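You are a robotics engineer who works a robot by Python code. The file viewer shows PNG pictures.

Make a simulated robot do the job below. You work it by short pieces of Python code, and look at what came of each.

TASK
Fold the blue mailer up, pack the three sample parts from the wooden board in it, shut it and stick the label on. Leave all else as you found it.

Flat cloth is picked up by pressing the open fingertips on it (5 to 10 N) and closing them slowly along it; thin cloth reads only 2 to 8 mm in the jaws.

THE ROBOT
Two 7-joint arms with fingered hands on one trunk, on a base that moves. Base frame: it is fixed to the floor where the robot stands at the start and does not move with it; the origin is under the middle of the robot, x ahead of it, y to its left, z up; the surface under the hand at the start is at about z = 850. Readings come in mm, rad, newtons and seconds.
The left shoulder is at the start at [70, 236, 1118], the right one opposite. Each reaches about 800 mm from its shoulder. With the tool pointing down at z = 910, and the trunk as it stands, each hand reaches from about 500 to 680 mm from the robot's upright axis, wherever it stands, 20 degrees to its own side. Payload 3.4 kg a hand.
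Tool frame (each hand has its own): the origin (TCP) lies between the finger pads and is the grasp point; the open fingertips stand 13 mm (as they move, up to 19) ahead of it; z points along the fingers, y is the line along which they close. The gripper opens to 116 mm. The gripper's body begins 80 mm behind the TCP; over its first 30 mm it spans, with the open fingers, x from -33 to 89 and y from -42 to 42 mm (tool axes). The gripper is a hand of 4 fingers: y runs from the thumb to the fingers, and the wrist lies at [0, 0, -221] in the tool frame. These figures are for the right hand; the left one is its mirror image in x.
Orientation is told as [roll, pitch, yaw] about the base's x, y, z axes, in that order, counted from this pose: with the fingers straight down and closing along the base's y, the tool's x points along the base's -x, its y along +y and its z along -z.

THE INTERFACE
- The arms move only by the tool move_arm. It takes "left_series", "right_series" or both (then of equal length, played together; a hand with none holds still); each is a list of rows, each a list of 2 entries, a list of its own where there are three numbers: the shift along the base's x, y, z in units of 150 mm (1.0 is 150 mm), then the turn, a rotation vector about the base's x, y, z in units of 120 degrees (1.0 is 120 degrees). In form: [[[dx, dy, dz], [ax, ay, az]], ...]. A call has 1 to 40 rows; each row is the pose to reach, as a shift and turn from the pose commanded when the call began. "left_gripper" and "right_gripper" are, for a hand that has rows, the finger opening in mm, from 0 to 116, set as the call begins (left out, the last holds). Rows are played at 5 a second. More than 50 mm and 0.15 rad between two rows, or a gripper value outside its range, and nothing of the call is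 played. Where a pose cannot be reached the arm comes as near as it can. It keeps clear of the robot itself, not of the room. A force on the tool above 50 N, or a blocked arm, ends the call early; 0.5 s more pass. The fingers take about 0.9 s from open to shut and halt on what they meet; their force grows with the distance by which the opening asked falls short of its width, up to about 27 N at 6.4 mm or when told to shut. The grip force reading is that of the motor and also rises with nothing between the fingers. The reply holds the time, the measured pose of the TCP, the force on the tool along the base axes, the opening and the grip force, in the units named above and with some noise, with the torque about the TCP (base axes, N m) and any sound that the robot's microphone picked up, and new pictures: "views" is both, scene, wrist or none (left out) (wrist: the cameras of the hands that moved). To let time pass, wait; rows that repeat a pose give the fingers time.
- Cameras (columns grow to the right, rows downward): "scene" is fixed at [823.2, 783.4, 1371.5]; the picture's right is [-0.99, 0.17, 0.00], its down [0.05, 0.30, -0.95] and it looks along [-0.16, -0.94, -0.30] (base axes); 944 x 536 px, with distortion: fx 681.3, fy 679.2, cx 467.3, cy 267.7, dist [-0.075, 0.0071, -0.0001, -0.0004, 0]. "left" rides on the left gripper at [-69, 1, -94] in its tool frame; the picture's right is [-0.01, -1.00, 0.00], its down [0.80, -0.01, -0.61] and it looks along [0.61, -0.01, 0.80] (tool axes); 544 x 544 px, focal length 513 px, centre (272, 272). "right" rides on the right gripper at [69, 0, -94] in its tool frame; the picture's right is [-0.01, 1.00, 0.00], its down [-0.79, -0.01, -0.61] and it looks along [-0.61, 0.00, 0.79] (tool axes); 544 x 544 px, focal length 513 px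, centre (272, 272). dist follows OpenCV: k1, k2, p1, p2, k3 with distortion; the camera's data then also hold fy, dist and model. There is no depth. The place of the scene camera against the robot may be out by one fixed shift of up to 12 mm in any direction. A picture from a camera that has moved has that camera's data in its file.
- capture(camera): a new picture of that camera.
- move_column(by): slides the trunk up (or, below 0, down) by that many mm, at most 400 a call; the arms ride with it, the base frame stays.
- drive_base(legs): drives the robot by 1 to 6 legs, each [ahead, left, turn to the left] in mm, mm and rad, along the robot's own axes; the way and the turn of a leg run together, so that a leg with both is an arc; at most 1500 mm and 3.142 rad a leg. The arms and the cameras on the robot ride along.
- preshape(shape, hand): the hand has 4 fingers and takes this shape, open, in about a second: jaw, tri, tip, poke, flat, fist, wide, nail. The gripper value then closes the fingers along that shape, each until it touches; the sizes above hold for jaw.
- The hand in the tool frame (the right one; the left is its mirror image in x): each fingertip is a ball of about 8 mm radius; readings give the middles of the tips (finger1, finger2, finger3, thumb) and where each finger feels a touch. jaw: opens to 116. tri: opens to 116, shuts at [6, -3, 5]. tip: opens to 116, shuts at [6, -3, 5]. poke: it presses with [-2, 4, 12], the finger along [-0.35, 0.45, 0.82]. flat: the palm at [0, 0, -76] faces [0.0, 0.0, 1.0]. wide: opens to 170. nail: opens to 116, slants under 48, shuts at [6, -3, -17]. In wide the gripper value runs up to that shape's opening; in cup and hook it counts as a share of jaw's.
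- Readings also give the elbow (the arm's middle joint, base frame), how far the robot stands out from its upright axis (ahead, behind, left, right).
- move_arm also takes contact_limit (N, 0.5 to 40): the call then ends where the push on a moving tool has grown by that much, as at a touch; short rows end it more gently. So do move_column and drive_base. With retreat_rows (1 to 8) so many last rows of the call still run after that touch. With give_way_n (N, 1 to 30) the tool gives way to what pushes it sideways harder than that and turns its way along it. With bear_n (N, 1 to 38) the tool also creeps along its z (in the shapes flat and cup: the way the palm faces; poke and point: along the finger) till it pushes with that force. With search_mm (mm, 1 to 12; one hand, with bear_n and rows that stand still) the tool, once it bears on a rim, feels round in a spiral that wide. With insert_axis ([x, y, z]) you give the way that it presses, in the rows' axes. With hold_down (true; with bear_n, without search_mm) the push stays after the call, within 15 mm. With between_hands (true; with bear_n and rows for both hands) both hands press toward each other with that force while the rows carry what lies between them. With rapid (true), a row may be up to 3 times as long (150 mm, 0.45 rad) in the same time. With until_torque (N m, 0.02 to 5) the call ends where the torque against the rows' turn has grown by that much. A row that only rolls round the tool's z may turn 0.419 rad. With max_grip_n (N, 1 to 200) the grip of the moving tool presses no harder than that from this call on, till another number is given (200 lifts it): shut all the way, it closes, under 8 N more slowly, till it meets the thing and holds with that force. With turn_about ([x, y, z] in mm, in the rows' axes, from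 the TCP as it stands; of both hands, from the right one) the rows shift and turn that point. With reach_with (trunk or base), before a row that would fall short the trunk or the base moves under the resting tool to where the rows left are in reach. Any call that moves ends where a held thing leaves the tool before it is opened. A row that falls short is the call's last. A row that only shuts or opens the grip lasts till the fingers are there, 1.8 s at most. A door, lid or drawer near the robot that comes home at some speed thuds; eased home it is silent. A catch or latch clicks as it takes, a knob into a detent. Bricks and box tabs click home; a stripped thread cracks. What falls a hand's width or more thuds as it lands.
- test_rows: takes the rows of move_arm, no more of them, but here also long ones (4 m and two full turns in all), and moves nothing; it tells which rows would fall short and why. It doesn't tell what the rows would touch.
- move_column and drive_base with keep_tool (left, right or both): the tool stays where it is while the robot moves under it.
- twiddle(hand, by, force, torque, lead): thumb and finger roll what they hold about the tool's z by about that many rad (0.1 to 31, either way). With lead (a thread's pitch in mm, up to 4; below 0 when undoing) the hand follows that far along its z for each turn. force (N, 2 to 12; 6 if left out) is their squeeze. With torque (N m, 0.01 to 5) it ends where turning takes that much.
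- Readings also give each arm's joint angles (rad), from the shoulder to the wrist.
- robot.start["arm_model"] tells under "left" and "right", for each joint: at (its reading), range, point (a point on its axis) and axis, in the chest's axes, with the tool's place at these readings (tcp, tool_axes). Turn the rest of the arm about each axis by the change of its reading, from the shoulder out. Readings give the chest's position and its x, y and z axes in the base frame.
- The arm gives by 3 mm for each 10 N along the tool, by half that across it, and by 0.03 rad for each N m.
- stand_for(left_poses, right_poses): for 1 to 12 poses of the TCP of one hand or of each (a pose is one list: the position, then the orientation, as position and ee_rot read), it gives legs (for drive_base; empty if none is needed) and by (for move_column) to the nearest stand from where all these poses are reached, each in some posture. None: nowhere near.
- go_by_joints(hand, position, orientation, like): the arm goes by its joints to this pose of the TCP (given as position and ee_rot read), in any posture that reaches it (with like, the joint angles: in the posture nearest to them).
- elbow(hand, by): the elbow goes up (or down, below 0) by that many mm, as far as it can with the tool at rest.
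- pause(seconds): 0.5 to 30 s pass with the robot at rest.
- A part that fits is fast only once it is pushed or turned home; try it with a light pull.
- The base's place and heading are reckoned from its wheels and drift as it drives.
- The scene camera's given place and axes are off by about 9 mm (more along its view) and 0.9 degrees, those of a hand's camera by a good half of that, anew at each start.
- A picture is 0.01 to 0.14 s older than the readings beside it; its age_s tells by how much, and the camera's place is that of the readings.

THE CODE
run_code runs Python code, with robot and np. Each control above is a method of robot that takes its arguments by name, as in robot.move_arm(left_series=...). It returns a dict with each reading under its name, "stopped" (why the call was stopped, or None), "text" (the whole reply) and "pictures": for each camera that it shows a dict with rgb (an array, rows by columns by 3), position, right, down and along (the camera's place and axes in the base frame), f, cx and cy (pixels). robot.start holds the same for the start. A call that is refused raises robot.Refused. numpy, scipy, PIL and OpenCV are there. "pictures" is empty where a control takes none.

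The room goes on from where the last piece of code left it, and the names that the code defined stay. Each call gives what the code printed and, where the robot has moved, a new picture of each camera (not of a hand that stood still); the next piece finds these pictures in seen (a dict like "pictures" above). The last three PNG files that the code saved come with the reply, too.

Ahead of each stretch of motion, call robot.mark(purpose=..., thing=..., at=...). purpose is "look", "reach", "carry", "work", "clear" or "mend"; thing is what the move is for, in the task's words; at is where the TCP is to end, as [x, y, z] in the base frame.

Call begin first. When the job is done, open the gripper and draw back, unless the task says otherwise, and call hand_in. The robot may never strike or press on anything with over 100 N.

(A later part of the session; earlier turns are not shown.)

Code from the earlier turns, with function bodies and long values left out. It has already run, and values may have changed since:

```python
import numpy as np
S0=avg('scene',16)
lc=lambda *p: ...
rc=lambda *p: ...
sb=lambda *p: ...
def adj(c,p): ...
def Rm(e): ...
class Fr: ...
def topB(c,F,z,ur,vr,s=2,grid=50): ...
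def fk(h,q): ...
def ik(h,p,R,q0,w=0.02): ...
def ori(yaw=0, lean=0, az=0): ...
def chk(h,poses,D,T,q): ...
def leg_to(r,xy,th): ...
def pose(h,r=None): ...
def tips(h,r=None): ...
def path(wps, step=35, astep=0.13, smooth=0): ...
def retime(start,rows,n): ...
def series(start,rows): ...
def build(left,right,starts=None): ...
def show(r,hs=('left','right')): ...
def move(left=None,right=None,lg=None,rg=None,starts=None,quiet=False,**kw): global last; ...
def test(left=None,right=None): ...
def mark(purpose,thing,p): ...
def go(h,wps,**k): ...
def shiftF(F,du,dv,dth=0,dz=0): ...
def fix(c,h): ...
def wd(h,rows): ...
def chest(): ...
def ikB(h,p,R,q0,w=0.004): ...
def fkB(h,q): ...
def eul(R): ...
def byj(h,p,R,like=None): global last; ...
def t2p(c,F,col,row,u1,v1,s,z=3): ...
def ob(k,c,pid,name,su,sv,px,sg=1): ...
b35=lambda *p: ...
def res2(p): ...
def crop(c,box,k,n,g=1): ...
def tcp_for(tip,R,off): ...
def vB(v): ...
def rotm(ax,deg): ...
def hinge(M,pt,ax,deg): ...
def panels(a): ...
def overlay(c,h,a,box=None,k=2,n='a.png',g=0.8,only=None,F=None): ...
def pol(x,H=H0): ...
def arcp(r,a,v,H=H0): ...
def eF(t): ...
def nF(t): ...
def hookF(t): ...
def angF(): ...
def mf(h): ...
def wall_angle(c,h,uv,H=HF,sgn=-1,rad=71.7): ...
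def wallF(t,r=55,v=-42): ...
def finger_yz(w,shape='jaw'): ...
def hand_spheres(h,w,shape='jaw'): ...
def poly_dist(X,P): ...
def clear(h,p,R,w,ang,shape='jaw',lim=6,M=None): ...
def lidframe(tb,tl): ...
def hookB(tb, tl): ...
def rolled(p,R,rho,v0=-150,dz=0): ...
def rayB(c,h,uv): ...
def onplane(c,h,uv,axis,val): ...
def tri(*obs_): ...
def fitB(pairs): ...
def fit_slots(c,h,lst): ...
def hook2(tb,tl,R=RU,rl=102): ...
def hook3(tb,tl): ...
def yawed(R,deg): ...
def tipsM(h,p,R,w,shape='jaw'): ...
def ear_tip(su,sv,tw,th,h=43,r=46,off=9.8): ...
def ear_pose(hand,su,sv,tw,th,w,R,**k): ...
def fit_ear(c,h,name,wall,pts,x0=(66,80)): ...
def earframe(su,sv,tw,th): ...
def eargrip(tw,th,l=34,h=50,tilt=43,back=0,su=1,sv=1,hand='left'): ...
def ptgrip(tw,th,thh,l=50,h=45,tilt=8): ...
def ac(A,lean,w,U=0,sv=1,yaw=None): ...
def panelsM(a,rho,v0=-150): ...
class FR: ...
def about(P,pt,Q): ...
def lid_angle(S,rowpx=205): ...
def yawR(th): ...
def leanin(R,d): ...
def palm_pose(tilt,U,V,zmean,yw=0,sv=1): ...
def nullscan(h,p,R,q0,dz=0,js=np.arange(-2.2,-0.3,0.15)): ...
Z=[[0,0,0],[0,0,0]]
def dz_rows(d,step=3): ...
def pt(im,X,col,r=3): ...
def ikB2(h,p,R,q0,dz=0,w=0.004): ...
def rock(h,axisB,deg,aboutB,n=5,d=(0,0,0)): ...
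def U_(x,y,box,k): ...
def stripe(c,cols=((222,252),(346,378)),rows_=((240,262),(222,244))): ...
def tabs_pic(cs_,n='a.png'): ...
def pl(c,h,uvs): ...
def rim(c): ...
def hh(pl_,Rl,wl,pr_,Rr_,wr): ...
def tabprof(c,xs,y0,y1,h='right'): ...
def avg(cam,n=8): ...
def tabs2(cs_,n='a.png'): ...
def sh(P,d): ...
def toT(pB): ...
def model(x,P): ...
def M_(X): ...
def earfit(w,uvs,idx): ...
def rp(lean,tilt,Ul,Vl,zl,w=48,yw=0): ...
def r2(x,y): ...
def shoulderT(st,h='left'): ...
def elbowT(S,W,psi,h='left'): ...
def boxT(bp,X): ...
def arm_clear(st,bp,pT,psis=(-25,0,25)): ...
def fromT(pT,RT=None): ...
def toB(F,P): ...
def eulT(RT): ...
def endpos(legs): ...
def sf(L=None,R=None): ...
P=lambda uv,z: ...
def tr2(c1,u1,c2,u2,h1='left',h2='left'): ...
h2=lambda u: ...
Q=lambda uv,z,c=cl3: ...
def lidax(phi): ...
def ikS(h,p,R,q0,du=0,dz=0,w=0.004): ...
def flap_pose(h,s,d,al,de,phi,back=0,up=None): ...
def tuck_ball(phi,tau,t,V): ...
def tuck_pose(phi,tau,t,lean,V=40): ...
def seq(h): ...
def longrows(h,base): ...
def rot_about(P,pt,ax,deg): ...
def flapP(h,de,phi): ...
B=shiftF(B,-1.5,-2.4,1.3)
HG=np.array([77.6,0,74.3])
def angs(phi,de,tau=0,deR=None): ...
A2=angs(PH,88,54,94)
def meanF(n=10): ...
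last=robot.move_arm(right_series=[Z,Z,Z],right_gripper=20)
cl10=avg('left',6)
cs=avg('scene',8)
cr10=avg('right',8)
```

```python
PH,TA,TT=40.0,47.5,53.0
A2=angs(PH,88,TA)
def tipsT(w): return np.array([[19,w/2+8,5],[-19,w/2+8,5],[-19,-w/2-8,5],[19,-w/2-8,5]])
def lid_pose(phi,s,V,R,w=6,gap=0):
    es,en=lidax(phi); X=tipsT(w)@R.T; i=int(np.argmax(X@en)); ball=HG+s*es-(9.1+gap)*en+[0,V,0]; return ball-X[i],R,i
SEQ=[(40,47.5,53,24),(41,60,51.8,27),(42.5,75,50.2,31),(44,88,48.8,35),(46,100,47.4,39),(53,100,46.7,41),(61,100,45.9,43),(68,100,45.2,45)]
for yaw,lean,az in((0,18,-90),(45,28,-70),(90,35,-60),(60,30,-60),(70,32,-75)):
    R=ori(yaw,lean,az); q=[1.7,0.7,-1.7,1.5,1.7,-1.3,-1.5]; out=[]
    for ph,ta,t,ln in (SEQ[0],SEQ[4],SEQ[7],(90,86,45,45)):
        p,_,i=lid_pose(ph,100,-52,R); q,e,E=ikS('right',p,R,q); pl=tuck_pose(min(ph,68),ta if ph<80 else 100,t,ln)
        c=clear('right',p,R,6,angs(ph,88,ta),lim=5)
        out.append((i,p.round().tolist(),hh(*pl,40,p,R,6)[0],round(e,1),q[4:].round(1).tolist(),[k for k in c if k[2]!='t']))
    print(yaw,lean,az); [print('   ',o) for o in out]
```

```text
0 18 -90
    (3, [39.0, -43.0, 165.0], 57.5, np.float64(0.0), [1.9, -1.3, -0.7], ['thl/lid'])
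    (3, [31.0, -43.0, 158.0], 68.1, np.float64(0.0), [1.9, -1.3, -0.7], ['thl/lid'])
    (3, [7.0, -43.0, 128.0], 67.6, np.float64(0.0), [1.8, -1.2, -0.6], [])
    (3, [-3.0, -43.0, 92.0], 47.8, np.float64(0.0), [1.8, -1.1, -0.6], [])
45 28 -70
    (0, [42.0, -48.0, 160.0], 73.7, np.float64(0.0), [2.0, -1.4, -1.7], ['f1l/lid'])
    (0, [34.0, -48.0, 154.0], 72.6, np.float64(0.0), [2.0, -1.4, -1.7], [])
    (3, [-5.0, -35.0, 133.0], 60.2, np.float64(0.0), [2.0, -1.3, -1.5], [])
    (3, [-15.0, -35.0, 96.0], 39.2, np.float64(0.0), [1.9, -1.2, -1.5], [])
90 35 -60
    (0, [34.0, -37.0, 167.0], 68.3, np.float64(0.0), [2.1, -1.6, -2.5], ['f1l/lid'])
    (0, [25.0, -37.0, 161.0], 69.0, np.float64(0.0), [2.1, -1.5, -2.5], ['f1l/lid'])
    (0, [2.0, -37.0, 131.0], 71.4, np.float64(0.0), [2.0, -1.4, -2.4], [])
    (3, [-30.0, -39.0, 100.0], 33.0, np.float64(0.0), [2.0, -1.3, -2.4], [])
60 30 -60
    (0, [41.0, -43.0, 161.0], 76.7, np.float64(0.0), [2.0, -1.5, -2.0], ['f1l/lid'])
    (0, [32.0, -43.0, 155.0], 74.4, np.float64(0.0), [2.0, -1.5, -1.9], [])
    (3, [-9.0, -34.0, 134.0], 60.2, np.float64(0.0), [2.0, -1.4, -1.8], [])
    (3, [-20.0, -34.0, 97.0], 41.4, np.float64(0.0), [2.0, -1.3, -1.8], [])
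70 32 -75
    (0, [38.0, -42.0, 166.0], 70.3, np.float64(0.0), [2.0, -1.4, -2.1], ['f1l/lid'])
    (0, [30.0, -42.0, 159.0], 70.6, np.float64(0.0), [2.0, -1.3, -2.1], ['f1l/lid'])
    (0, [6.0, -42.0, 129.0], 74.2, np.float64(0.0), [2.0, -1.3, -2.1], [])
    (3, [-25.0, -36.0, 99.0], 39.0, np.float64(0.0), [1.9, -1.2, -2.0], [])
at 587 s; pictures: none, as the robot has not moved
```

```python
RR=ori(0,16,-90); SV=-50
def rl(phi,gap=0): return lid_pose(phi,105-8*np.radians(phi-40),SV,RR,6,gap)[:2]
p0,R0_=pose('right'); Rz=lambda a:rotm((0,0,1),a); Ry=lambda a:rotm((0,1,0),a)
Ee=rl(PH,2.5)
W=[(p0,R0_),(np.array([-57,-99,124.]),Rz(7)@R0_),(np.array([-66,-158,132.]),Rz(22)@Ry(12)@R0_),(np.array([-25,-178,185.]),ori(8,40,-140)),(np.array([35,-115,200.]),ori(2,20,-100)),(Ee[0]+[10,-6,14],RR),Ee]
Rr=path(W,step=30,astep=0.14,smooth=1)
q=last['right_joint angles']
for p,R in Rr:
    q,e,E=ikS('right',p,R,q); print(p.round(),q.round(2),round(e,1),clear('right',p,R,14,A2,lim=9),hh(*pose('left'),40,p,R,14)[0])
test(right=Rr)
```

```text
[ -43. -102.  127.] [ 1.63  0.47 -2.42  2.36 -0.21 -1.83  0.74] 0.0 {'tht/dustR': 4.6, 'f2t/dustR': 7.2, 'f3t/dustR': 8.0, 'f1t/dustR': 8.8} 59.3
[ -58. -118.  127.] [ 1.71  0.62 -2.52  2.47 -0.32 -1.67  0.7 ] 0.0 {'f1t/dustR': 8.9} 70.0
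[ -62. -139.  130.] [ 1.73  0.92 -2.55  2.49 -0.49 -1.34  0.56] 14.8 {} 87.2
[ -61. -156.  137.] [ 1.84  1.23 -2.55  2.49 -0.44 -0.89  0.4 ] 24.0 {} 99.4
[ -55. -164.  147.] [ 2.07  1.35 -2.55  2.49  0.07 -0.64  0.09] 22.4 {} 105.2
[ -46. -168.  158.] [ 2.25  1.37 -2.55  2.49  0.57 -0.64 -0.21] 8.7 {} 107.4
[ -37. -172.  170.] [ 2.36  1.35 -2.53  2.44  0.97 -0.65 -0.43] 0.0 {} 112.3
[ -27. -173.  180.] [ 2.38  1.27 -2.47  2.32  1.39 -0.65 -0.66] 0.0 {} 115.0
[ -13. -165.  187.] [ 2.33  1.13 -2.37  2.17  1.69 -0.72 -0.78] 0.0 {} 107.4
[   2. -149.  192.] [ 2.22  0.98 -2.23  2.    1.89 -0.84 -0.84] 0.0 {} 97.8
[  19. -132.  196.] [ 2.11  0.83 -2.11  1.8   2.03 -0.99 -0.88] 0.0 {} 93.7
[  32. -112.  197.] [ 2.03  0.67 -2.04  1.58  2.16 -1.13 -0.91] 0.0 {} 93.4
[ 40. -86. 193.] [ 2.    0.55 -2.03  1.48  2.18 -1.15 -0.88] 0.0 {} 88.1
[ 43. -61. 184.] [ 1.97  0.45 -2.03  1.41  2.19 -1.16 -0.84] 0.0 {} 75.8
[ 38. -41. 170.] [ 1.95  0.39 -2.03  1.4   2.18 -1.14 -0.79] 0.0 {'tht/lid': 4.0, 'thl/lid': 6.5} 53.1
TEST right hand would fall short: row 3, 4, 5, 6, 7, 8, 9, 10, 11, 12 (row 3: joint 4 at its end (1 is at the shoulder); short by 12.0 mm and 0.07 rad; another posture of the arm reaches the last pose; with reach_with the robot looks for a place from which the rows are in reach)
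right fingertips at the last pose, as now bent (base frame): [[420.0, -497.0, 1021.0], [453.0, -516.0, 1021.0], [435.0, -546.0, 1011.0], [403.0, -527.0, 1011.0]]
at 587 s; pictures: scene
```

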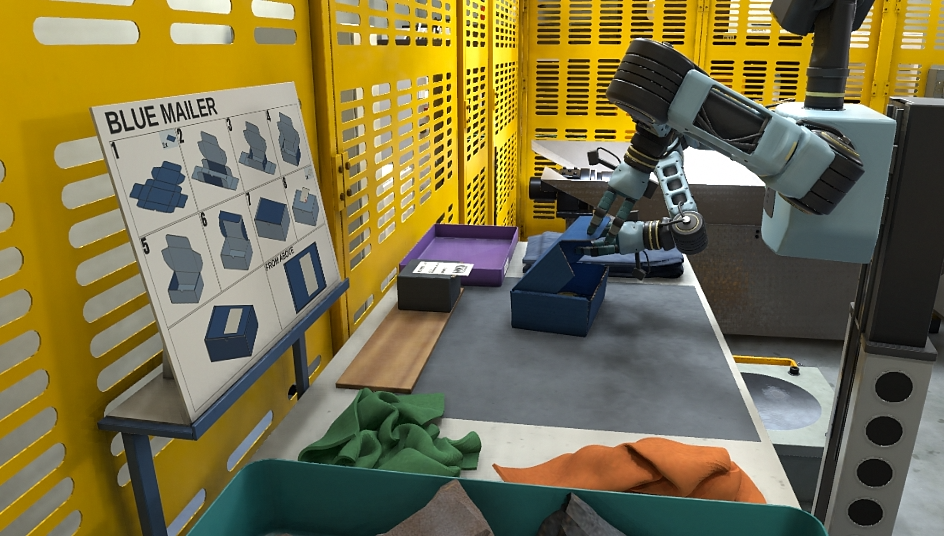

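```python
W=[(p0,R0_),(np.array([-58,-98,124.]),R0_),(np.array([-58,-168,126.]),Rz(-3)@R0_),(np.array([8,-190,142.]),Ry(13)@R0_),(np.array([42,-165,188.]),ori(0,36,-165)),(np.array([50,-100,200.]),ori(0,18,-110)),(Ee[0]+[10,-6,12],RR),Ee]
Rr=path(W,step=30,astep=0.14,smooth=1)
q=last['right_joint angles']
for p,R in Rr:
    q,e,E=ikS('right',p,R,q); print(p.round(),q.round(2),round(e,1),clear('right',p,R,14,A2,lim=9),hh(*pose('left'),40,p,R,14)[0])
print(wd('right',Rr)); test(right=Rr)
```

```text
[ -43. -102.  127.] [ 1.6   0.4  -2.37  2.32 -0.1  -1.92  0.76] 0.0 {'tht/dustR': 4.7, 'f2t/dustR': 6.0, 'f3t/dustR': 8.4, 'f1t/dustR': 8.7} 54.8
[ -55. -119.  125.] [ 1.6   0.44 -2.41  2.37 -0.14 -1.96  0.78] 0.0 {'f1t/dustR': 4.4, 'f2t/dustR': 7.0, 'f1l/dustR': 8.3} 69.2
[ -57. -144.  126.] [ 1.63  0.51 -2.47  2.4  -0.18 -1.94  0.8 ] 0.0 {} 88.1
[ -47. -166.  128.] [ 1.7   0.59 -2.52  2.42 -0.18 -1.86  0.8 ] 0.0 {} 102.1
[ -26. -179.  134.] [ 1.84  0.7  -2.53  2.44 -0.1  -1.64  0.75] 0.0 {} 107.7
[  -2. -185.  141.] [ 1.95  0.78 -2.51  2.42  0.03 -1.43  0.67] 0.0 {} 114.3
[  12. -185.  150.] [ 2.08  0.84 -2.49  2.39  0.21 -1.21  0.55] 0.0 {} 115.7
[  21. -180.  160.] [ 2.19  0.87 -2.47  2.35  0.45 -1.02  0.4 ] 0.0 {} 117.0
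[  29. -175.  170.] [ 2.28  0.86 -2.46  2.28  0.74 -0.86  0.21] 0.0 {} 116.1
[  36. -168.  180.] [ 2.33  0.84 -2.43  2.17  1.09 -0.76 -0.05] 0.0 {} 118.8
[  42. -158.  188.] [ 2.3   0.81 -2.35  2.05  1.42 -0.76 -0.34] 0.0 {} 116.7
[  45. -143.  192.] [ 2.23  0.77 -2.25  1.91  1.69 -0.83 -0.54] 0.0 {} 109.7
[  47. -125.  195.] [ 2.15  0.7  -2.16  1.77  1.89 -0.94 -0.69] 0.0 {} 103.5
[  49. -107.  197.] [ 2.07  0.63 -2.08  1.61  2.05 -1.05 -0.8 ] 0.0 {} 99.5
[ 49. -85. 194.] [ 2.01  0.53 -2.04  1.48  2.14 -1.13 -0.83] 0.0 {} 93.9
[ 46. -61. 184.] [ 1.97  0.45 -2.02  1.41  2.17 -1.16 -0.82] 0.0 {} 75.9
[ 38. -41. 170.] [ 1.95  0.4  -2.03  1.4   2.18 -1.14 -0.79] 0.0 {'tht/lid': 4.0, 'thl/lid': 6.5} 53.1
[285. 273. 263. 258. 254. 260. 266. 277. 296. 321. 350. 380. 411. 442. 465. 477. 478.]
TEST every row is in reach
right fingertips at the last pose, as now bent (base frame): [[420.0, -497.0, 1021.0], [453.0, -516.0, 1021.0], [435.0, -546.0, 1011.0], [403.0, -527.0, 1011.0]]
at 587 s; pictures: scene
```

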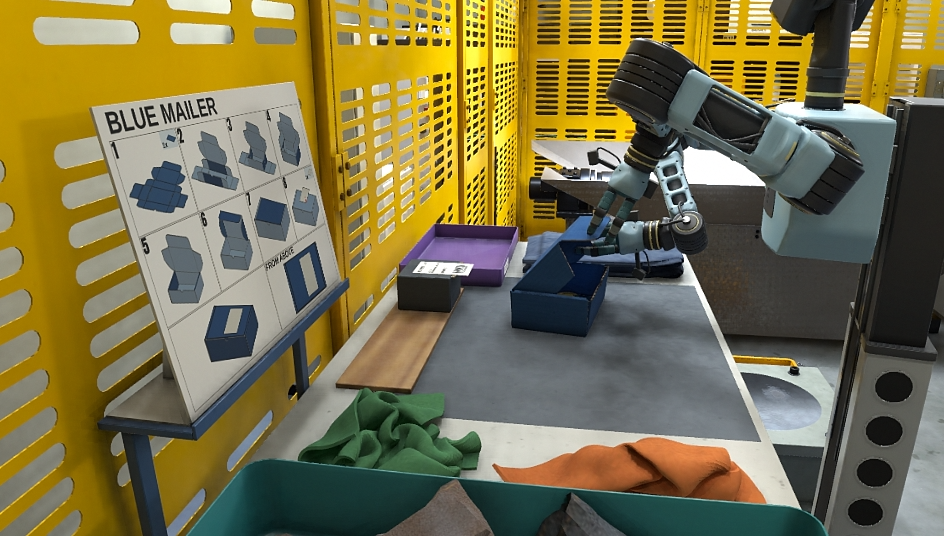

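```python
SV=-56
def rl(phi,gap=0): return lid_pose(phi,105-8*np.radians(phi-40),SV,RR,20,gap)[:2]
Ee=rl(PH,2.5)
W=[(np.array([-60,-104,124.]),R0_),(np.array([-58,-170,126.]),Rz(-3)@R0_),(np.array([8,-192,142.]),Ry(13)@R0_),(np.array([42,-167,188.]),ori(0,36,-165)),(np.array([50,-100,200.]),ori(0,18,-110)),(Ee[0]+[10,-6,12],RR),Ee]
Rr=[(np.array([-36,-96,127.]),R0_),(np.array([-54,-96,124.]),R0_),W[0]]+path(W,step=32,astep=0.14,smooth=1)
Rr=Rr[:-1]+[((Rr[-2][0]+2*Ee[0])/3+[2,0,2],RR),Ee]
t=robot.test_rows(**build(None,Rr)); print(t['text'].split('\n')[0]); print([clear('right',p,R,20,A2,lim=7) for p,R in Rr])
if t['text'].startswith('every row'):
    mark('reach','lid of the mailer',Ee[0])
    move(right=Rr); show(last,['left']); print(Ee[0].round(1),np.round(tips('right'),1).tolist(),np.round(tips('left'),1).tolist())
    cr11=avg('right',6); overlay(cr11,'right',A2,k=2,n='a.png',g=0.6,only=['lid','back','stripR'])
    cs=avg('scene',8); overlay(cs,'scene',A2,box=(470,150,670,350),k=5,n='b.png',g=0.6,only=['lid','tuck','dustL','sideL','front'])
```

```text
every row is in reach
[{'tht/dustR': 0.2, 'f3t/dustR': 4.0, 'thl/dustR': 4.5}, {}, {}, {}, {}, {}, {}, {}, {}, {}, {}, {}, {}, {}, {}, {}, {}, {}, {'tht/lid': 4.7}]
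t 591.4 stopped None
  right [ 37.  -41.2 171.8] z [-0.    0.28 -0.96] y [0.01 0.96 0.28] F [ 0.2 -0.3 -0.6] w 19.8 g 0.1 q [ 1.75  0.46 -1.72  1.41  1.92 -1.31 -0.69]
  | left_touch: [-, -, -, [-13.8, -31.1, 14.1]]
  | right joints allow a turn about the tool's z of: [4.014, -2.269]
  | stops so far: 2, the hardest at 54 N
t 591.4 stopped None
  left [-83.3  39.9 193. ] z [ 0.41 -0.   -0.91] y [ 0.  1. -0.] F [-0.8  0.4  2.7] w 39.3 g 0.0 q [ 2.1   0.44 -1.86  2.18 -1.63  1.32  0.2 ]
  | left_touch: [-, -, -, [-13.8, -31.1, 14.1]]
  | right joints allow a turn about the tool's z of: [4.014, -2.269]
  | stops so far: 2, the hardest at 54 N
[ 38.  -40.1 172. ] [[18.4, -22.9, 172.3], [55.9, -22.7, 172.1], [56.2, -57.9, 161.5], [17.6, -57.3, 161.7]] [[-64.0, 68.1, 195.6], [-98.2, 67.6, 180.4], [-98.1, 11.6, 180.4], [-65.8, 11.2, 195.7]]
at 591 s; pictures: scene, right, a.png, b.png
```

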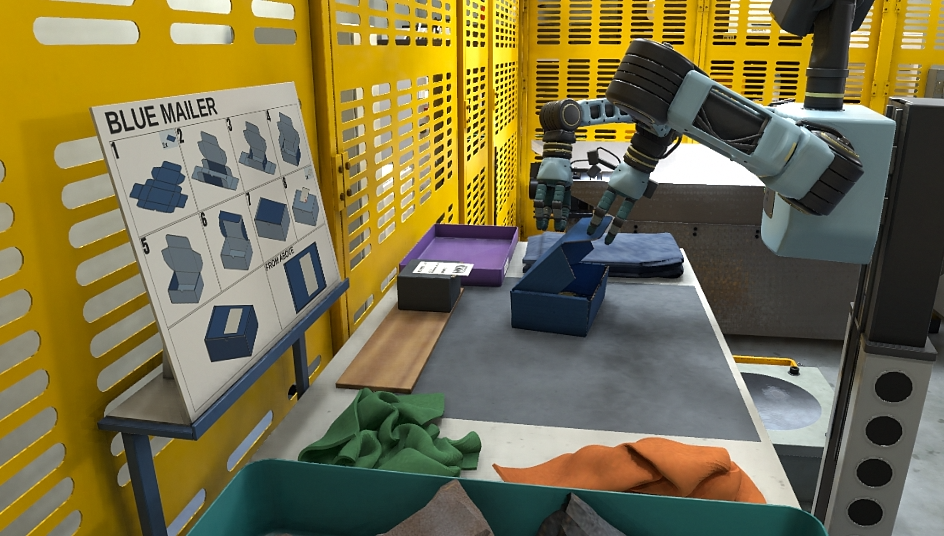

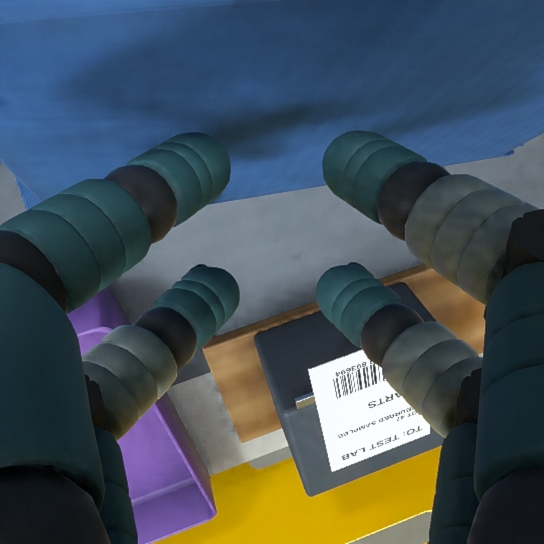

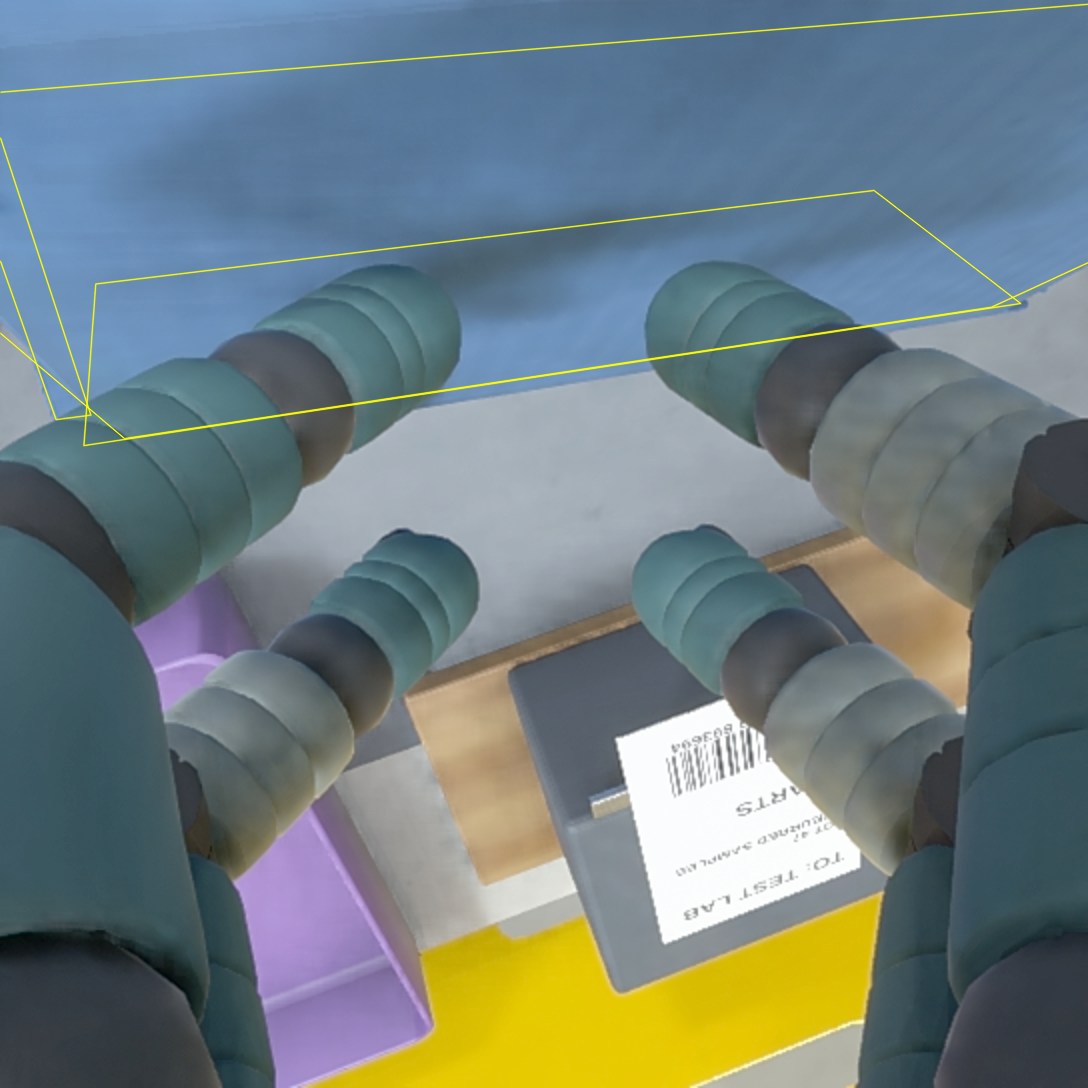

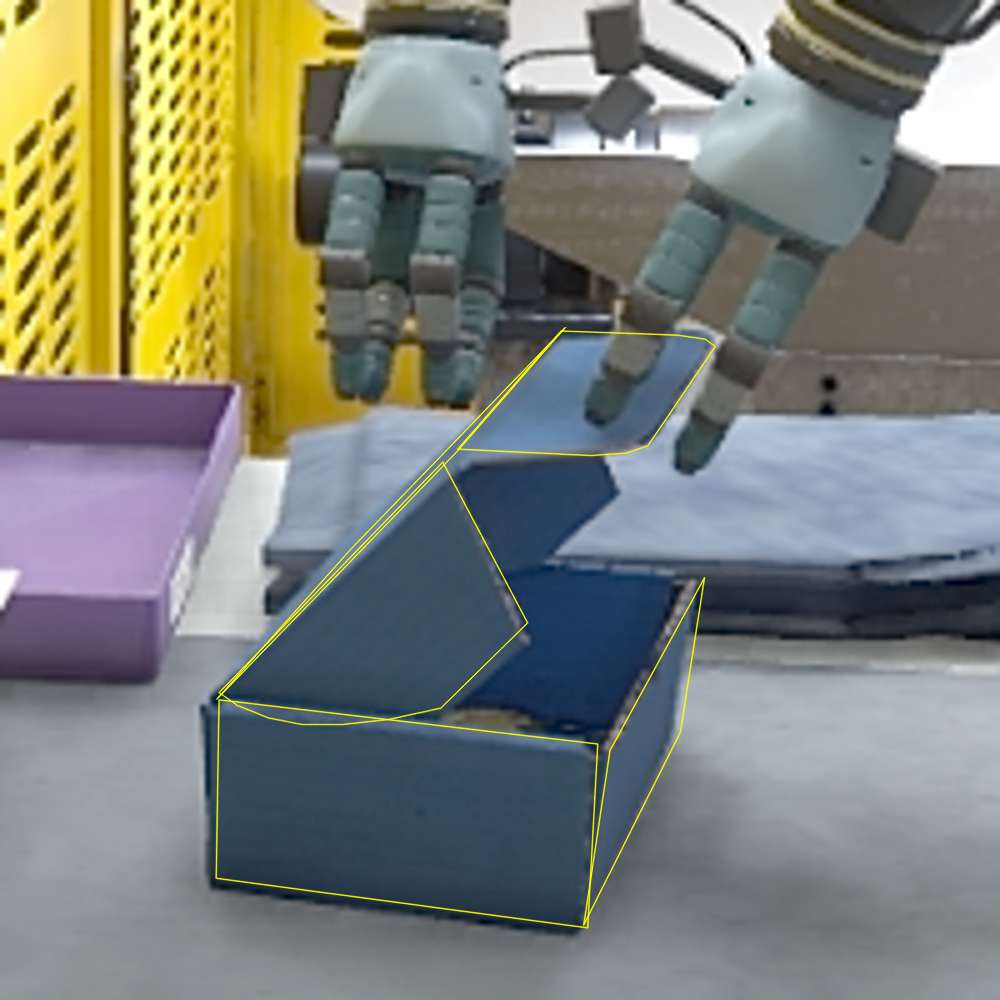

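```python
SEQ=[(42.5,46,49.4,25),(43,55,48.4,27),(43.5,65,47.3,29.5),(44,75,46.2,32),(45,85,45.1,35),(46,94,44,37.5),(47,100,43.2,39)]
L=[tuck_pose(*s) for s in SEQ]; Rr=[rl(s[0],0.5) for s in SEQ]
print(pose('left')[0].round(1),[p.round(1) for p,R in L][:2])
t=robot.test_rows(**build(L,Rr)); print(t['text'].split('\n')[0])
if t['text'].startswith('every row'):
    mark('work','tuck of the mailer lid',L[-1][0])
    move(L,Rr); print(np.round(tips('right'),1).tolist(),np.round(tips('left'),1).tolist())
    A3=angs(47,88,100)
    cl11=avg('left',6); overlay(cl11,'left',A3,k=2,n='a.png',g=0.6,only=['lid','tuck','front'])
    cs=avg('scene',8); overlay(cs,'scene',A3,box=(490,200,640,350),k=6.5,n='b.png',g=0.6,only=['lid','tuck','dustL','sideL','front'])
```

```text
[-83.3  39.9 193. ] [array([-85.9,  40. , 184.9]), array([-86.8,  40. , 175.3])]
every row is in reach
t 593.6 stopped None
  left [-73.5  39.7 130.9] z [ 0.63 -0.   -0.77] y [0.01 1.   0.  ] F [0.  0.4 1.3] w 40.4 g 0.0 q [ 2.01  0.29 -2.07  2.29 -2.12  1.34  0.58]
  right [ 28.7 -39.2 163.3] z [ 0.    0.27 -0.96] y [-0.    0.96  0.27] F [ 0.4 -0.   0.4] w 19.8 g 0.0 q [ 1.74  0.48 -1.73  1.47  1.89 -1.28 -0.66]
  | left_touch: [[-13.9, 29.9, 14.4], -, [10.8, -29.5, 2.4], -]
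  | left joints allow a turn about the tool's z of: [3.84, -3.142]
  | right joints allow a turn about the tool's z of: [4.014, -2.269]
  | stops so far: 2, the hardest at 54 N
[[10.0, -21.1, 163.6], [47.5, -20.6, 163.7], [48.2, -55.7, 153.1], [9.6, -55.5, 153.1]] [[-55.6, 67.8, 138.6], [-84.5, 68.2, 115.1], [-85.9, 11.7, 115.5], [-56.7, 11.7, 138.3]]
at 594 s; pictures: scene, right, left, a.png, b.png
```

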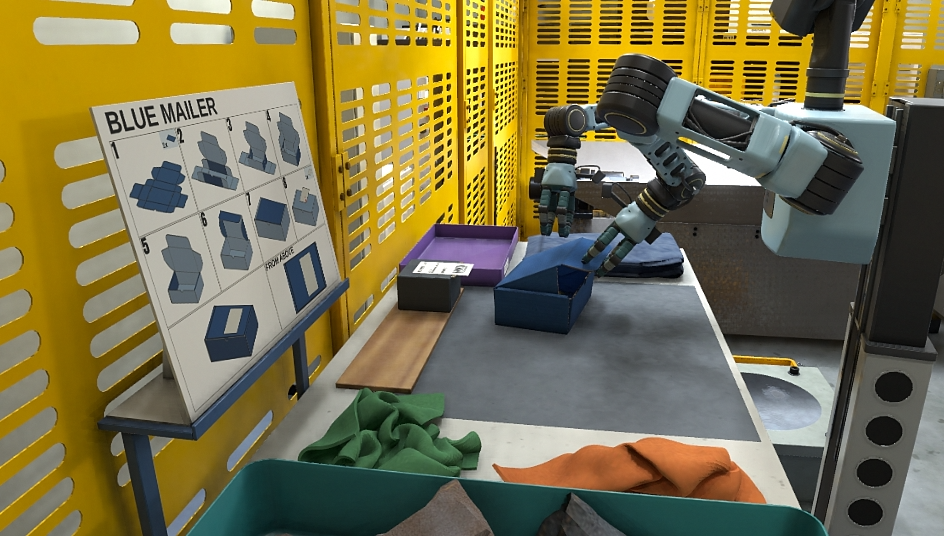

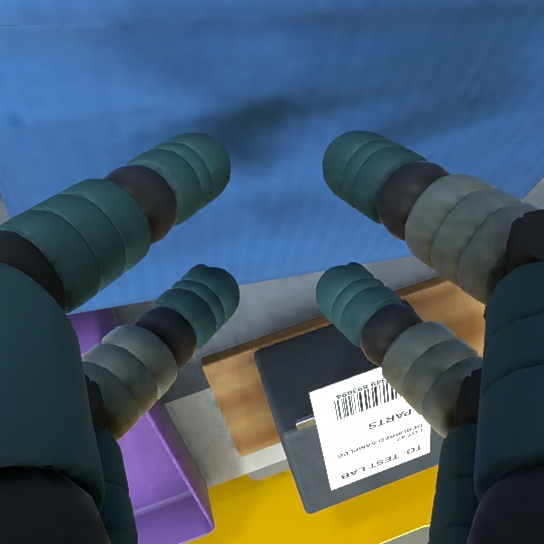

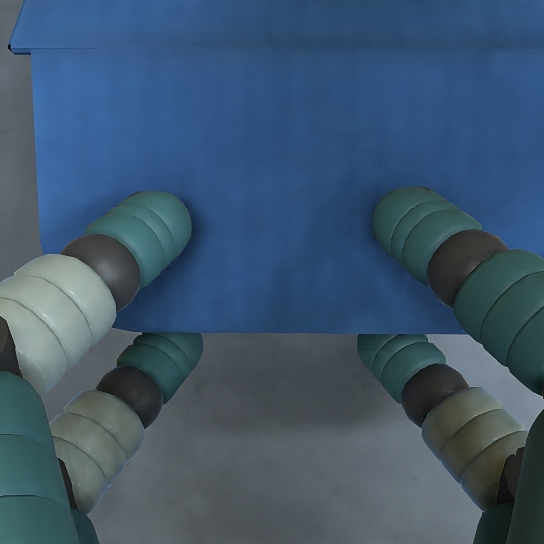

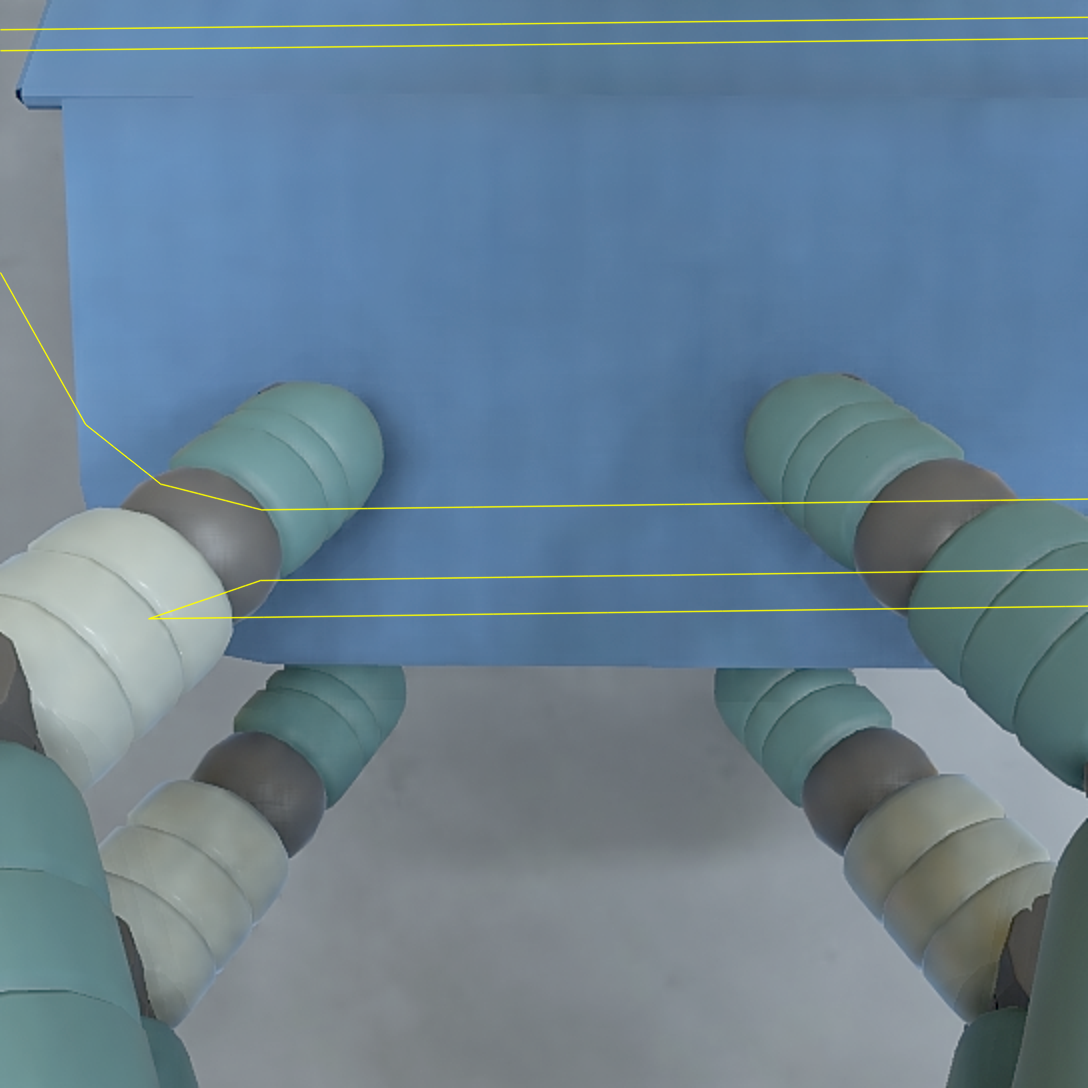

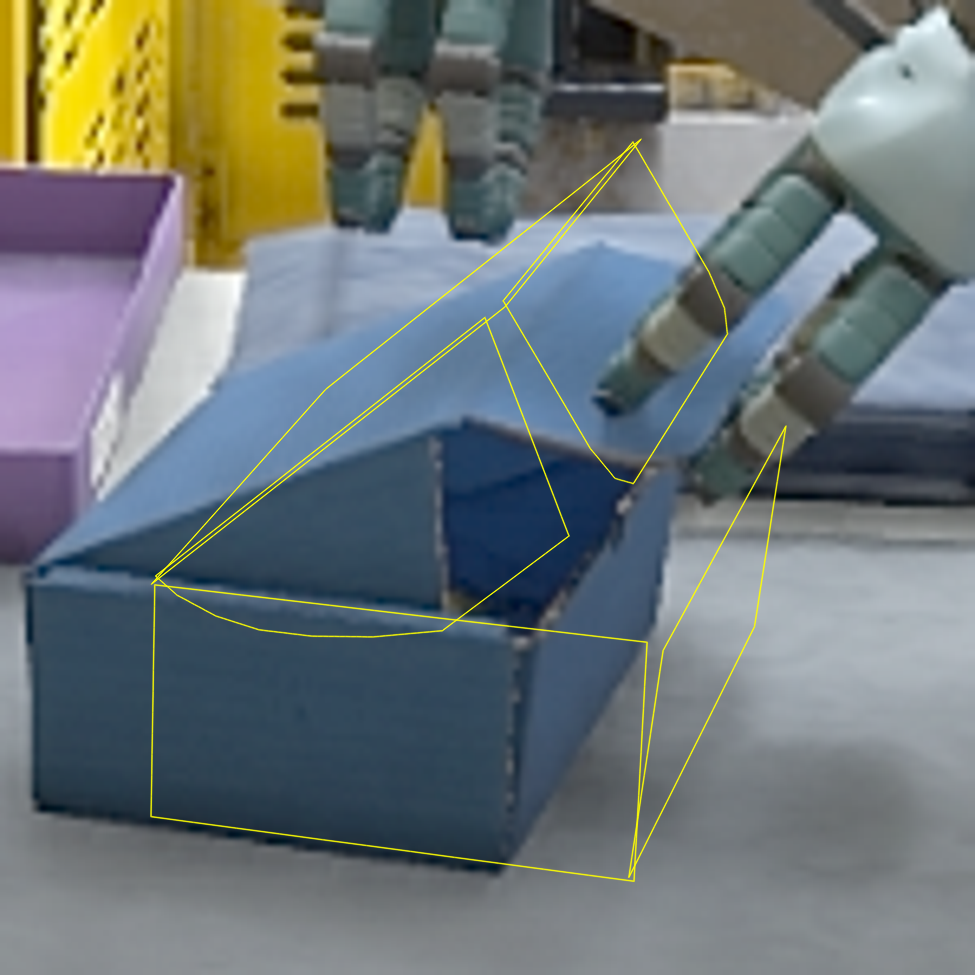

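```python
cr11=avg('right',6)
crop(cr11,(0,0,544,544),2,'a.png',0.6)
print(onplane(cr11,'right',np.array([[66,312.],[160,297],[330,268],[414,255]]),2,75).round(1))
# scene: compare with the fit before the slide
pts={'footFL':(490+505/6.5,200+872/6.5),'footBL':(490+34/6.5,200+808/6.5)}
for k,v in pts.items(): print(k,onplane(cs,'scene',np.array([v]),2,0).round(1))
print('before',onplane(cs,'scene',np.array([[470+585/5,150+935/5],[470+213/5,150+885/5]]),2,0).round(1))
for z in(131,134,137): print('L corner',onplane(cl11,'left',h2([[20,97],[600,95],[1080,97]]),2,z).round(1).tolist())
for z in(120,123,126): print('tip',onplane(cl11,'left',h2([[280,662],[920,668]]),2,z).round(1).tolist(),onplane(cl11,'left',h2([[80,490]]),2,z+3).round(1))
print('R crease',[onplane(cr11,'right',np.array([[0,25.],[300,2]]),2,z).round(1).tolist() for z in (131,134,137)])
```

```text
[[ 107.5 -109.5   75. ]
 [ 108.7  -69.1   75. ]
 [ 109.9   13.    75. ]
 [ 111.5   58.7   75. ]]
footFL [[-37.2 117.7   0. ]]
footBL [[107.2 117.3   0. ]]
before [[-74.3 118.9   0. ]
 [ 71.2 118.9   0. ]]
L corner [[-12.6, 103.3, 131.0], [-13.1, 33.8, 131.0], [-14.1, -23.9, 131.0]]
L corner [[-14.0, 101.8, 134.0], [-14.6, 34.0, 134.0], [-15.5, -22.3, 134.0]]
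L corner [[-15.4, 100.2, 137.0], [-16.0, 34.2, 137.0], [-16.9, -20.7, 137.0]]
tip [[-81.4, 75.4, 120.0], [-83.3, -7.1, 120.0]] [[-59.1  99.7 123. ]]
tip [[-81.2, 74.6, 123.0], [-83.0, -6.0, 123.0]] [[-59.4  98.4 126. ]]
tip [[-80.9, 73.8, 126.0], [-82.7, -4.9, 126.0]] [[-59.7  97.  129. ]]
R crease [[[-17.8, -90.8, 131.0], [-18.4, -24.6, 131.0]], [[-18.3, -90.2, 134.0], [-19.0, -25.7, 134.0]], [[-18.9, -89.7, 137.0], [-19.5, -26.7, 137.0]]]
at 594 s; pictures: a.png
```

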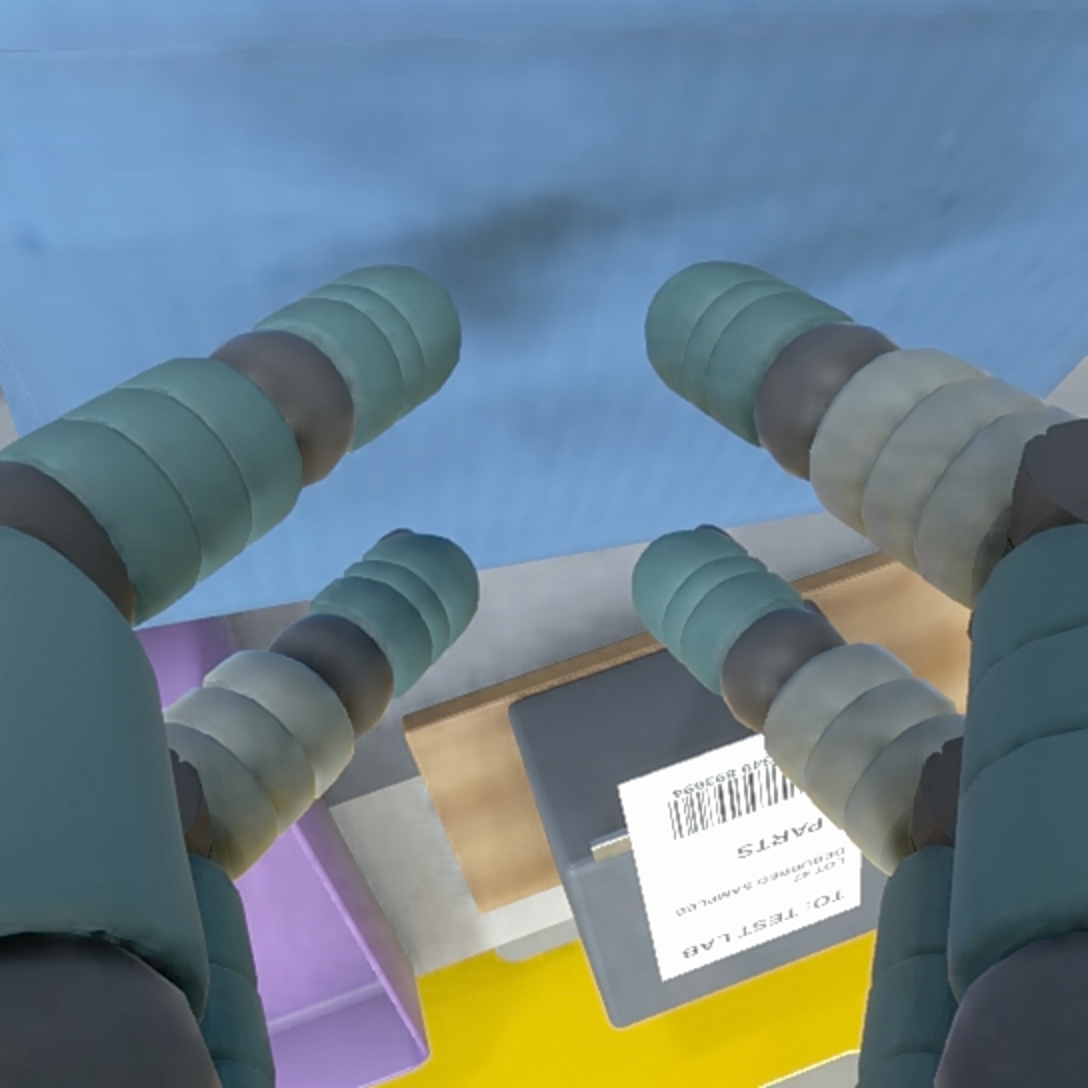

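```python
B=shiftF(B,33,-1,-1.1)
crop(S0 if isinstance(S0,dict) else cs,(380,210,560,320),6,'c.png',0.7)
c_=avg('scene',4)
Bk=B
print('tray foot (scene)',onplane(c_,'scene',np.array([[501,286.],[470,285]]),2,0).round(), 'rim',[onplane(c_,'scene',np.array([[502.5,270.5],[518,226]]),2,z).round().tolist() for z in(30,40,50)])
print('tray by right cam: rim',[onplane(cr11,'right',h2([[425,1050],[300,820]]),2,z).round().tolist() for z in(30,40,50)])
print('board corners',onplane(cr11,'right',h2([[404,718],[482,912]]),2,9).round())
for z in(81,84): print('label',onplane(cr11,'right',h2([[619,783],[663,981],[860,905],[763,734]]),2,z).round(1).tolist())
print('block top',onplane(cr11,'right',h2([[565,868],[615,1027]]),2,80).round(1))
print(np.round(tips('left'),1).tolist()); print(pose('right')[0].round(1))
x,y,h=last['robot x, y, heading']; print(B.b([x,y,850]).round(1),np.degrees(h-B.th))
```

```text
tray foot (scene) [[133. -96.   0.]
 [202. -78.   0.]] rim [[[137.0, -118.0, 30.0], [225.0, -517.0, 30.0]], [[128.0, -90.0, 40.0], [213.0, -480.0, 40.0]], [[118.0, -61.0, 50.0], [202.0, -443.0, 50.0]]]
tray by right cam: rim [[[382.0, -53.0, 30.0], [209.0, -84.0, 30.0]], [[362.0, -53.0, 40.0], [196.0, -84.0, 40.0]], [[342.0, -54.0, 50.0], [184.0, -83.0, 50.0]]]
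board corners [[192. -45.   9.]
 [320. -20.   9.]]
label [[159.5, 7.6, 81.0], [277.5, 31.5, 81.0], [261.2, 107.8, 81.0], [151.8, 51.7, 81.0]]
label [[155.5, 6.3, 84.0], [271.5, 29.8, 84.0], [255.6, 104.9, 84.0], [147.9, 49.6, 84.0]]
block top [[195.8  -7.4  80. ]
 [303.7  14.9  80. ]]
[[-89.9, 67.0, 138.6], [-118.8, 66.9, 115.1], [-119.1, 10.4, 115.5], [-89.9, 10.9, 138.3]]
[ -3.6 -38.2 163.3]
[-519.3   10.5   -0.3] -0.9647147339457129
at 594 s; pictures: c.png
```

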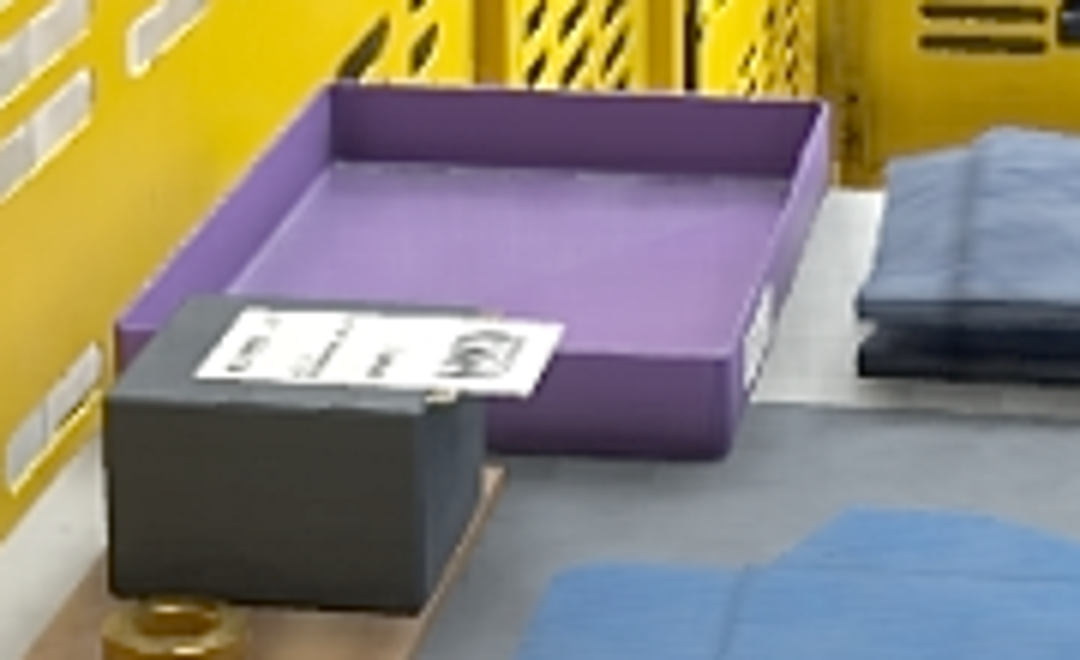

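```python
PH,TA=64.6,34.6; A2=angs(PH,88,TA)
RB=rotm((0,1,0),-4)@ori(0,30,-90); pB=np.array([108.5,-60,60.])
p0,R0_=pose('right')
Rr=path([(p0,R0_),(np.array([70,-52,135.]),ori(0,25,-90)),(np.array([113,-60,105.]),RB),(pB+[3,0,12],RB)],step=34,astep=0.14,smooth=1)+[(pB+[1,0,2],RB),(pB,RB)]
q=last['right_joint angles']
for p,R in Rr:
    q,e,E=ikS('right',p,R,q); print(p.round(),q.round(2),round(e,1),clear('right',p,R,20,A2,lim=6))
print(clear('right',pB,RB,20,angs(44,88,70),lim=12))
nm,C,r=hand_spheres('right',20); X=pB+C@RB.T
tray=np.array([[128,-92,41.],[400,-45,41],[470,-400,41],[213,-480,41]]); d=poly_dist(X,tray)-r; print('tray',d.min().round(1),nm[d.argmin()])
print(wd('right',Rr)); test(right=Rr)
```

```text
[ 27. -44. 152.] [ 1.67  0.45 -1.7   1.31  1.92 -1.26 -0.8 ] 0.0 {}
[ 57. -50. 139.] [ 1.6   0.41 -1.67  1.13  1.96 -1.25 -0.94] 0.0 {}
[ 86. -55. 123.] [ 1.54  0.35 -1.64  0.94  1.99 -1.23 -1.08] 0.0 {}
[106. -59. 102.] [ 1.47  0.31 -1.61  0.81  2.01 -1.18 -1.22] 0.0 {}
[112. -60.  72.] [ 1.42  0.25 -1.6   0.69  2.02 -1.16 -1.3 ] 0.0 {'thl/earBR': 4.5, 'thl/back': 4.9, 'thl/lid': 4.9}
[110. -60.  62.] [ 1.4   0.25 -1.61  0.7   2.02 -1.14 -1.3 ] 0.0 {'thl/earBR': 2.3, 'thl/back': 3.1, 'f1l/lid': 3.2, 'f1l/back': 3.8, 'thp/earBR': 4.1, 'thp/back': 4.2, 'f1t/back': 5.2, 'f1t/lid': 5.4, 'thl/lid': 5.5, 'thp/sideR': 5.7, 'thl/sideR': 6.0}
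[108. -60.  60.] [ 1.4   0.26 -1.61  0.71  2.01 -1.14 -1.3 ] 0.0 {'thl/earBR': 1.5, 'f1l/lid': 2.2, 'thl/back': 2.3, 'f1l/back': 2.9, 'thp/back': 2.9, 'thp/earBR': 3.3, 'f1t/back': 4.3, 'thp/sideR': 4.6, 'thl/sideR': 5.0, 'f1t/lid': 5.6, 'thl/lid': 6.0}
{'cam/dustR': -1.2, 'cam/lid': -0.8, 'thl/earBR': 1.5, 'thl/back': 2.3, 'f1l/lid': 2.5, 'f1l/back': 2.9, 'thp/back': 2.9, 'thp/earBR': 3.3, 'f1t/back': 4.3, 'thp/sideR': 4.6, 'thl/sideR': 5.0, 'f1t/lid': 6.0, 'thl/lid': 6.3, 'tht/back': 6.9, 'thp/stripR': 8.1, 'thp/lid': 8.4, 'thl/dustR': 8.6, 'thp/dustR': 9.4, 'thl/innerR': 10.0, 'thp/innerR': 10.1, 'thl/stripR': 10.5}
tray 5.6 f3l
[493. 519. 540. 553. 562. 562. 561.]
TEST every row is in reach
right fingertips at the last pose, as now bent (base frame): [[497.0, -568.0, 913.0], [529.0, -588.0, 916.0], [514.0, -615.0, 898.0], [481.0, -595.0, 895.0]]
at 594 s; pictures: scene
```

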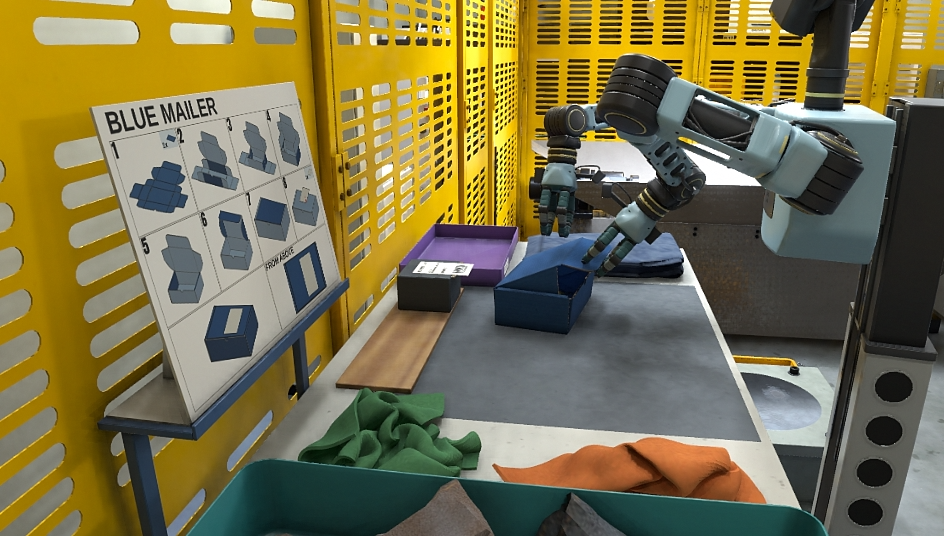

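```python
pB=np.array([107.5,-62,64.])
Rr=path([(p0,R0_),(np.array([70,-52,135.]),ori(0,25,-90)),(np.array([113,-62,105.]),RB),(pB+[3,0,12],RB)],step=34,astep=0.14,smooth=1)+[(pB+[1,0,2],RB),(pB,RB)]
print(clear('right',pB,RB,20,angs(48,88,70),lim=5))
mark('mend','mailer (stop it from sliding)',pB)
move(right=Rr); show(last,['left']); print(np.round(tips('right'),1).tolist())
print(tuck_pose(PH,TA,41,39,38.6)[0].round(1),pose('left')[0].round(1))
cr12=avg('right',6); overlay(cr12,'right',A2,k=2,n='a.png',g=0.6,only=['lid','back','stripR','sideR'])
cs=avg('scene',8); overlay(cs,'scene',A2,box=(470,200,620,350),k=6.5,n='b.png',g=0.6,only=['lid','tuck','dustL','sideL','front'])
```

```text
{'thl/earBR': 0.6, 'thl/back': 1.6, 'f1l/lid': 1.8, 'f1l/back': 1.9, 'f1t/back': 3.0, 'f1t/lid': 3.1, 'thl/lid': 3.8, 'thp/back': 3.9, 'thp/earBR': 3.9, 'thl/sideR': 4.1}
t 595.4 stopped None
  right [107.5 -61.6  63.9] z [ 0.06  0.5  -0.86] y [-0.03  0.86  0.5 ] F [-0.6 -0.7 -1.3] w 19.8 g 0.1 q [ 1.39  0.28 -1.57  0.74  1.98 -1.15 -1.28]
  | left_touch: [[-13.8, 30.5, 13.7], [10.7, 28.7, 2.3], [12.2, -30.6, 2.5], [-14.0, -30.3, 14.0]]
  | right joints allow a turn about the tool's z of: [4.363, -1.745]
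  | stops so far: 2, the hardest at 54 N
t 595.4 stopped None
  left [-107.1   38.6  131.2] z [ 0.63  0.01 -0.78] y [-0.01  1.    0.  ] F [-2.3  1.1  3. ] w 39.2 g 0.0 q [ 2.01  0.29 -2.08  2.29 -2.14  1.34  0.59]
  | left_touch: [[-13.8, 30.5, 13.7], [10.7, 28.7, 2.3], [12.2, -30.6, 2.5], [-14.0, -30.3, 14.0]]
  | right joints allow a turn about the tool's z of: [4.363, -1.745]
  | stops so far: 2, the hardest at 54 N
[[88.6, -44.1, 67.5], [126.0, -43.7, 70.0], [127.8, -75.2, 51.2], [89.3, -74.9, 48.8]]
[-109.3   38.6  129. ] [-107.1   38.6  131.2]
at 595 s; pictures: scene, right, a.png, b.png
```

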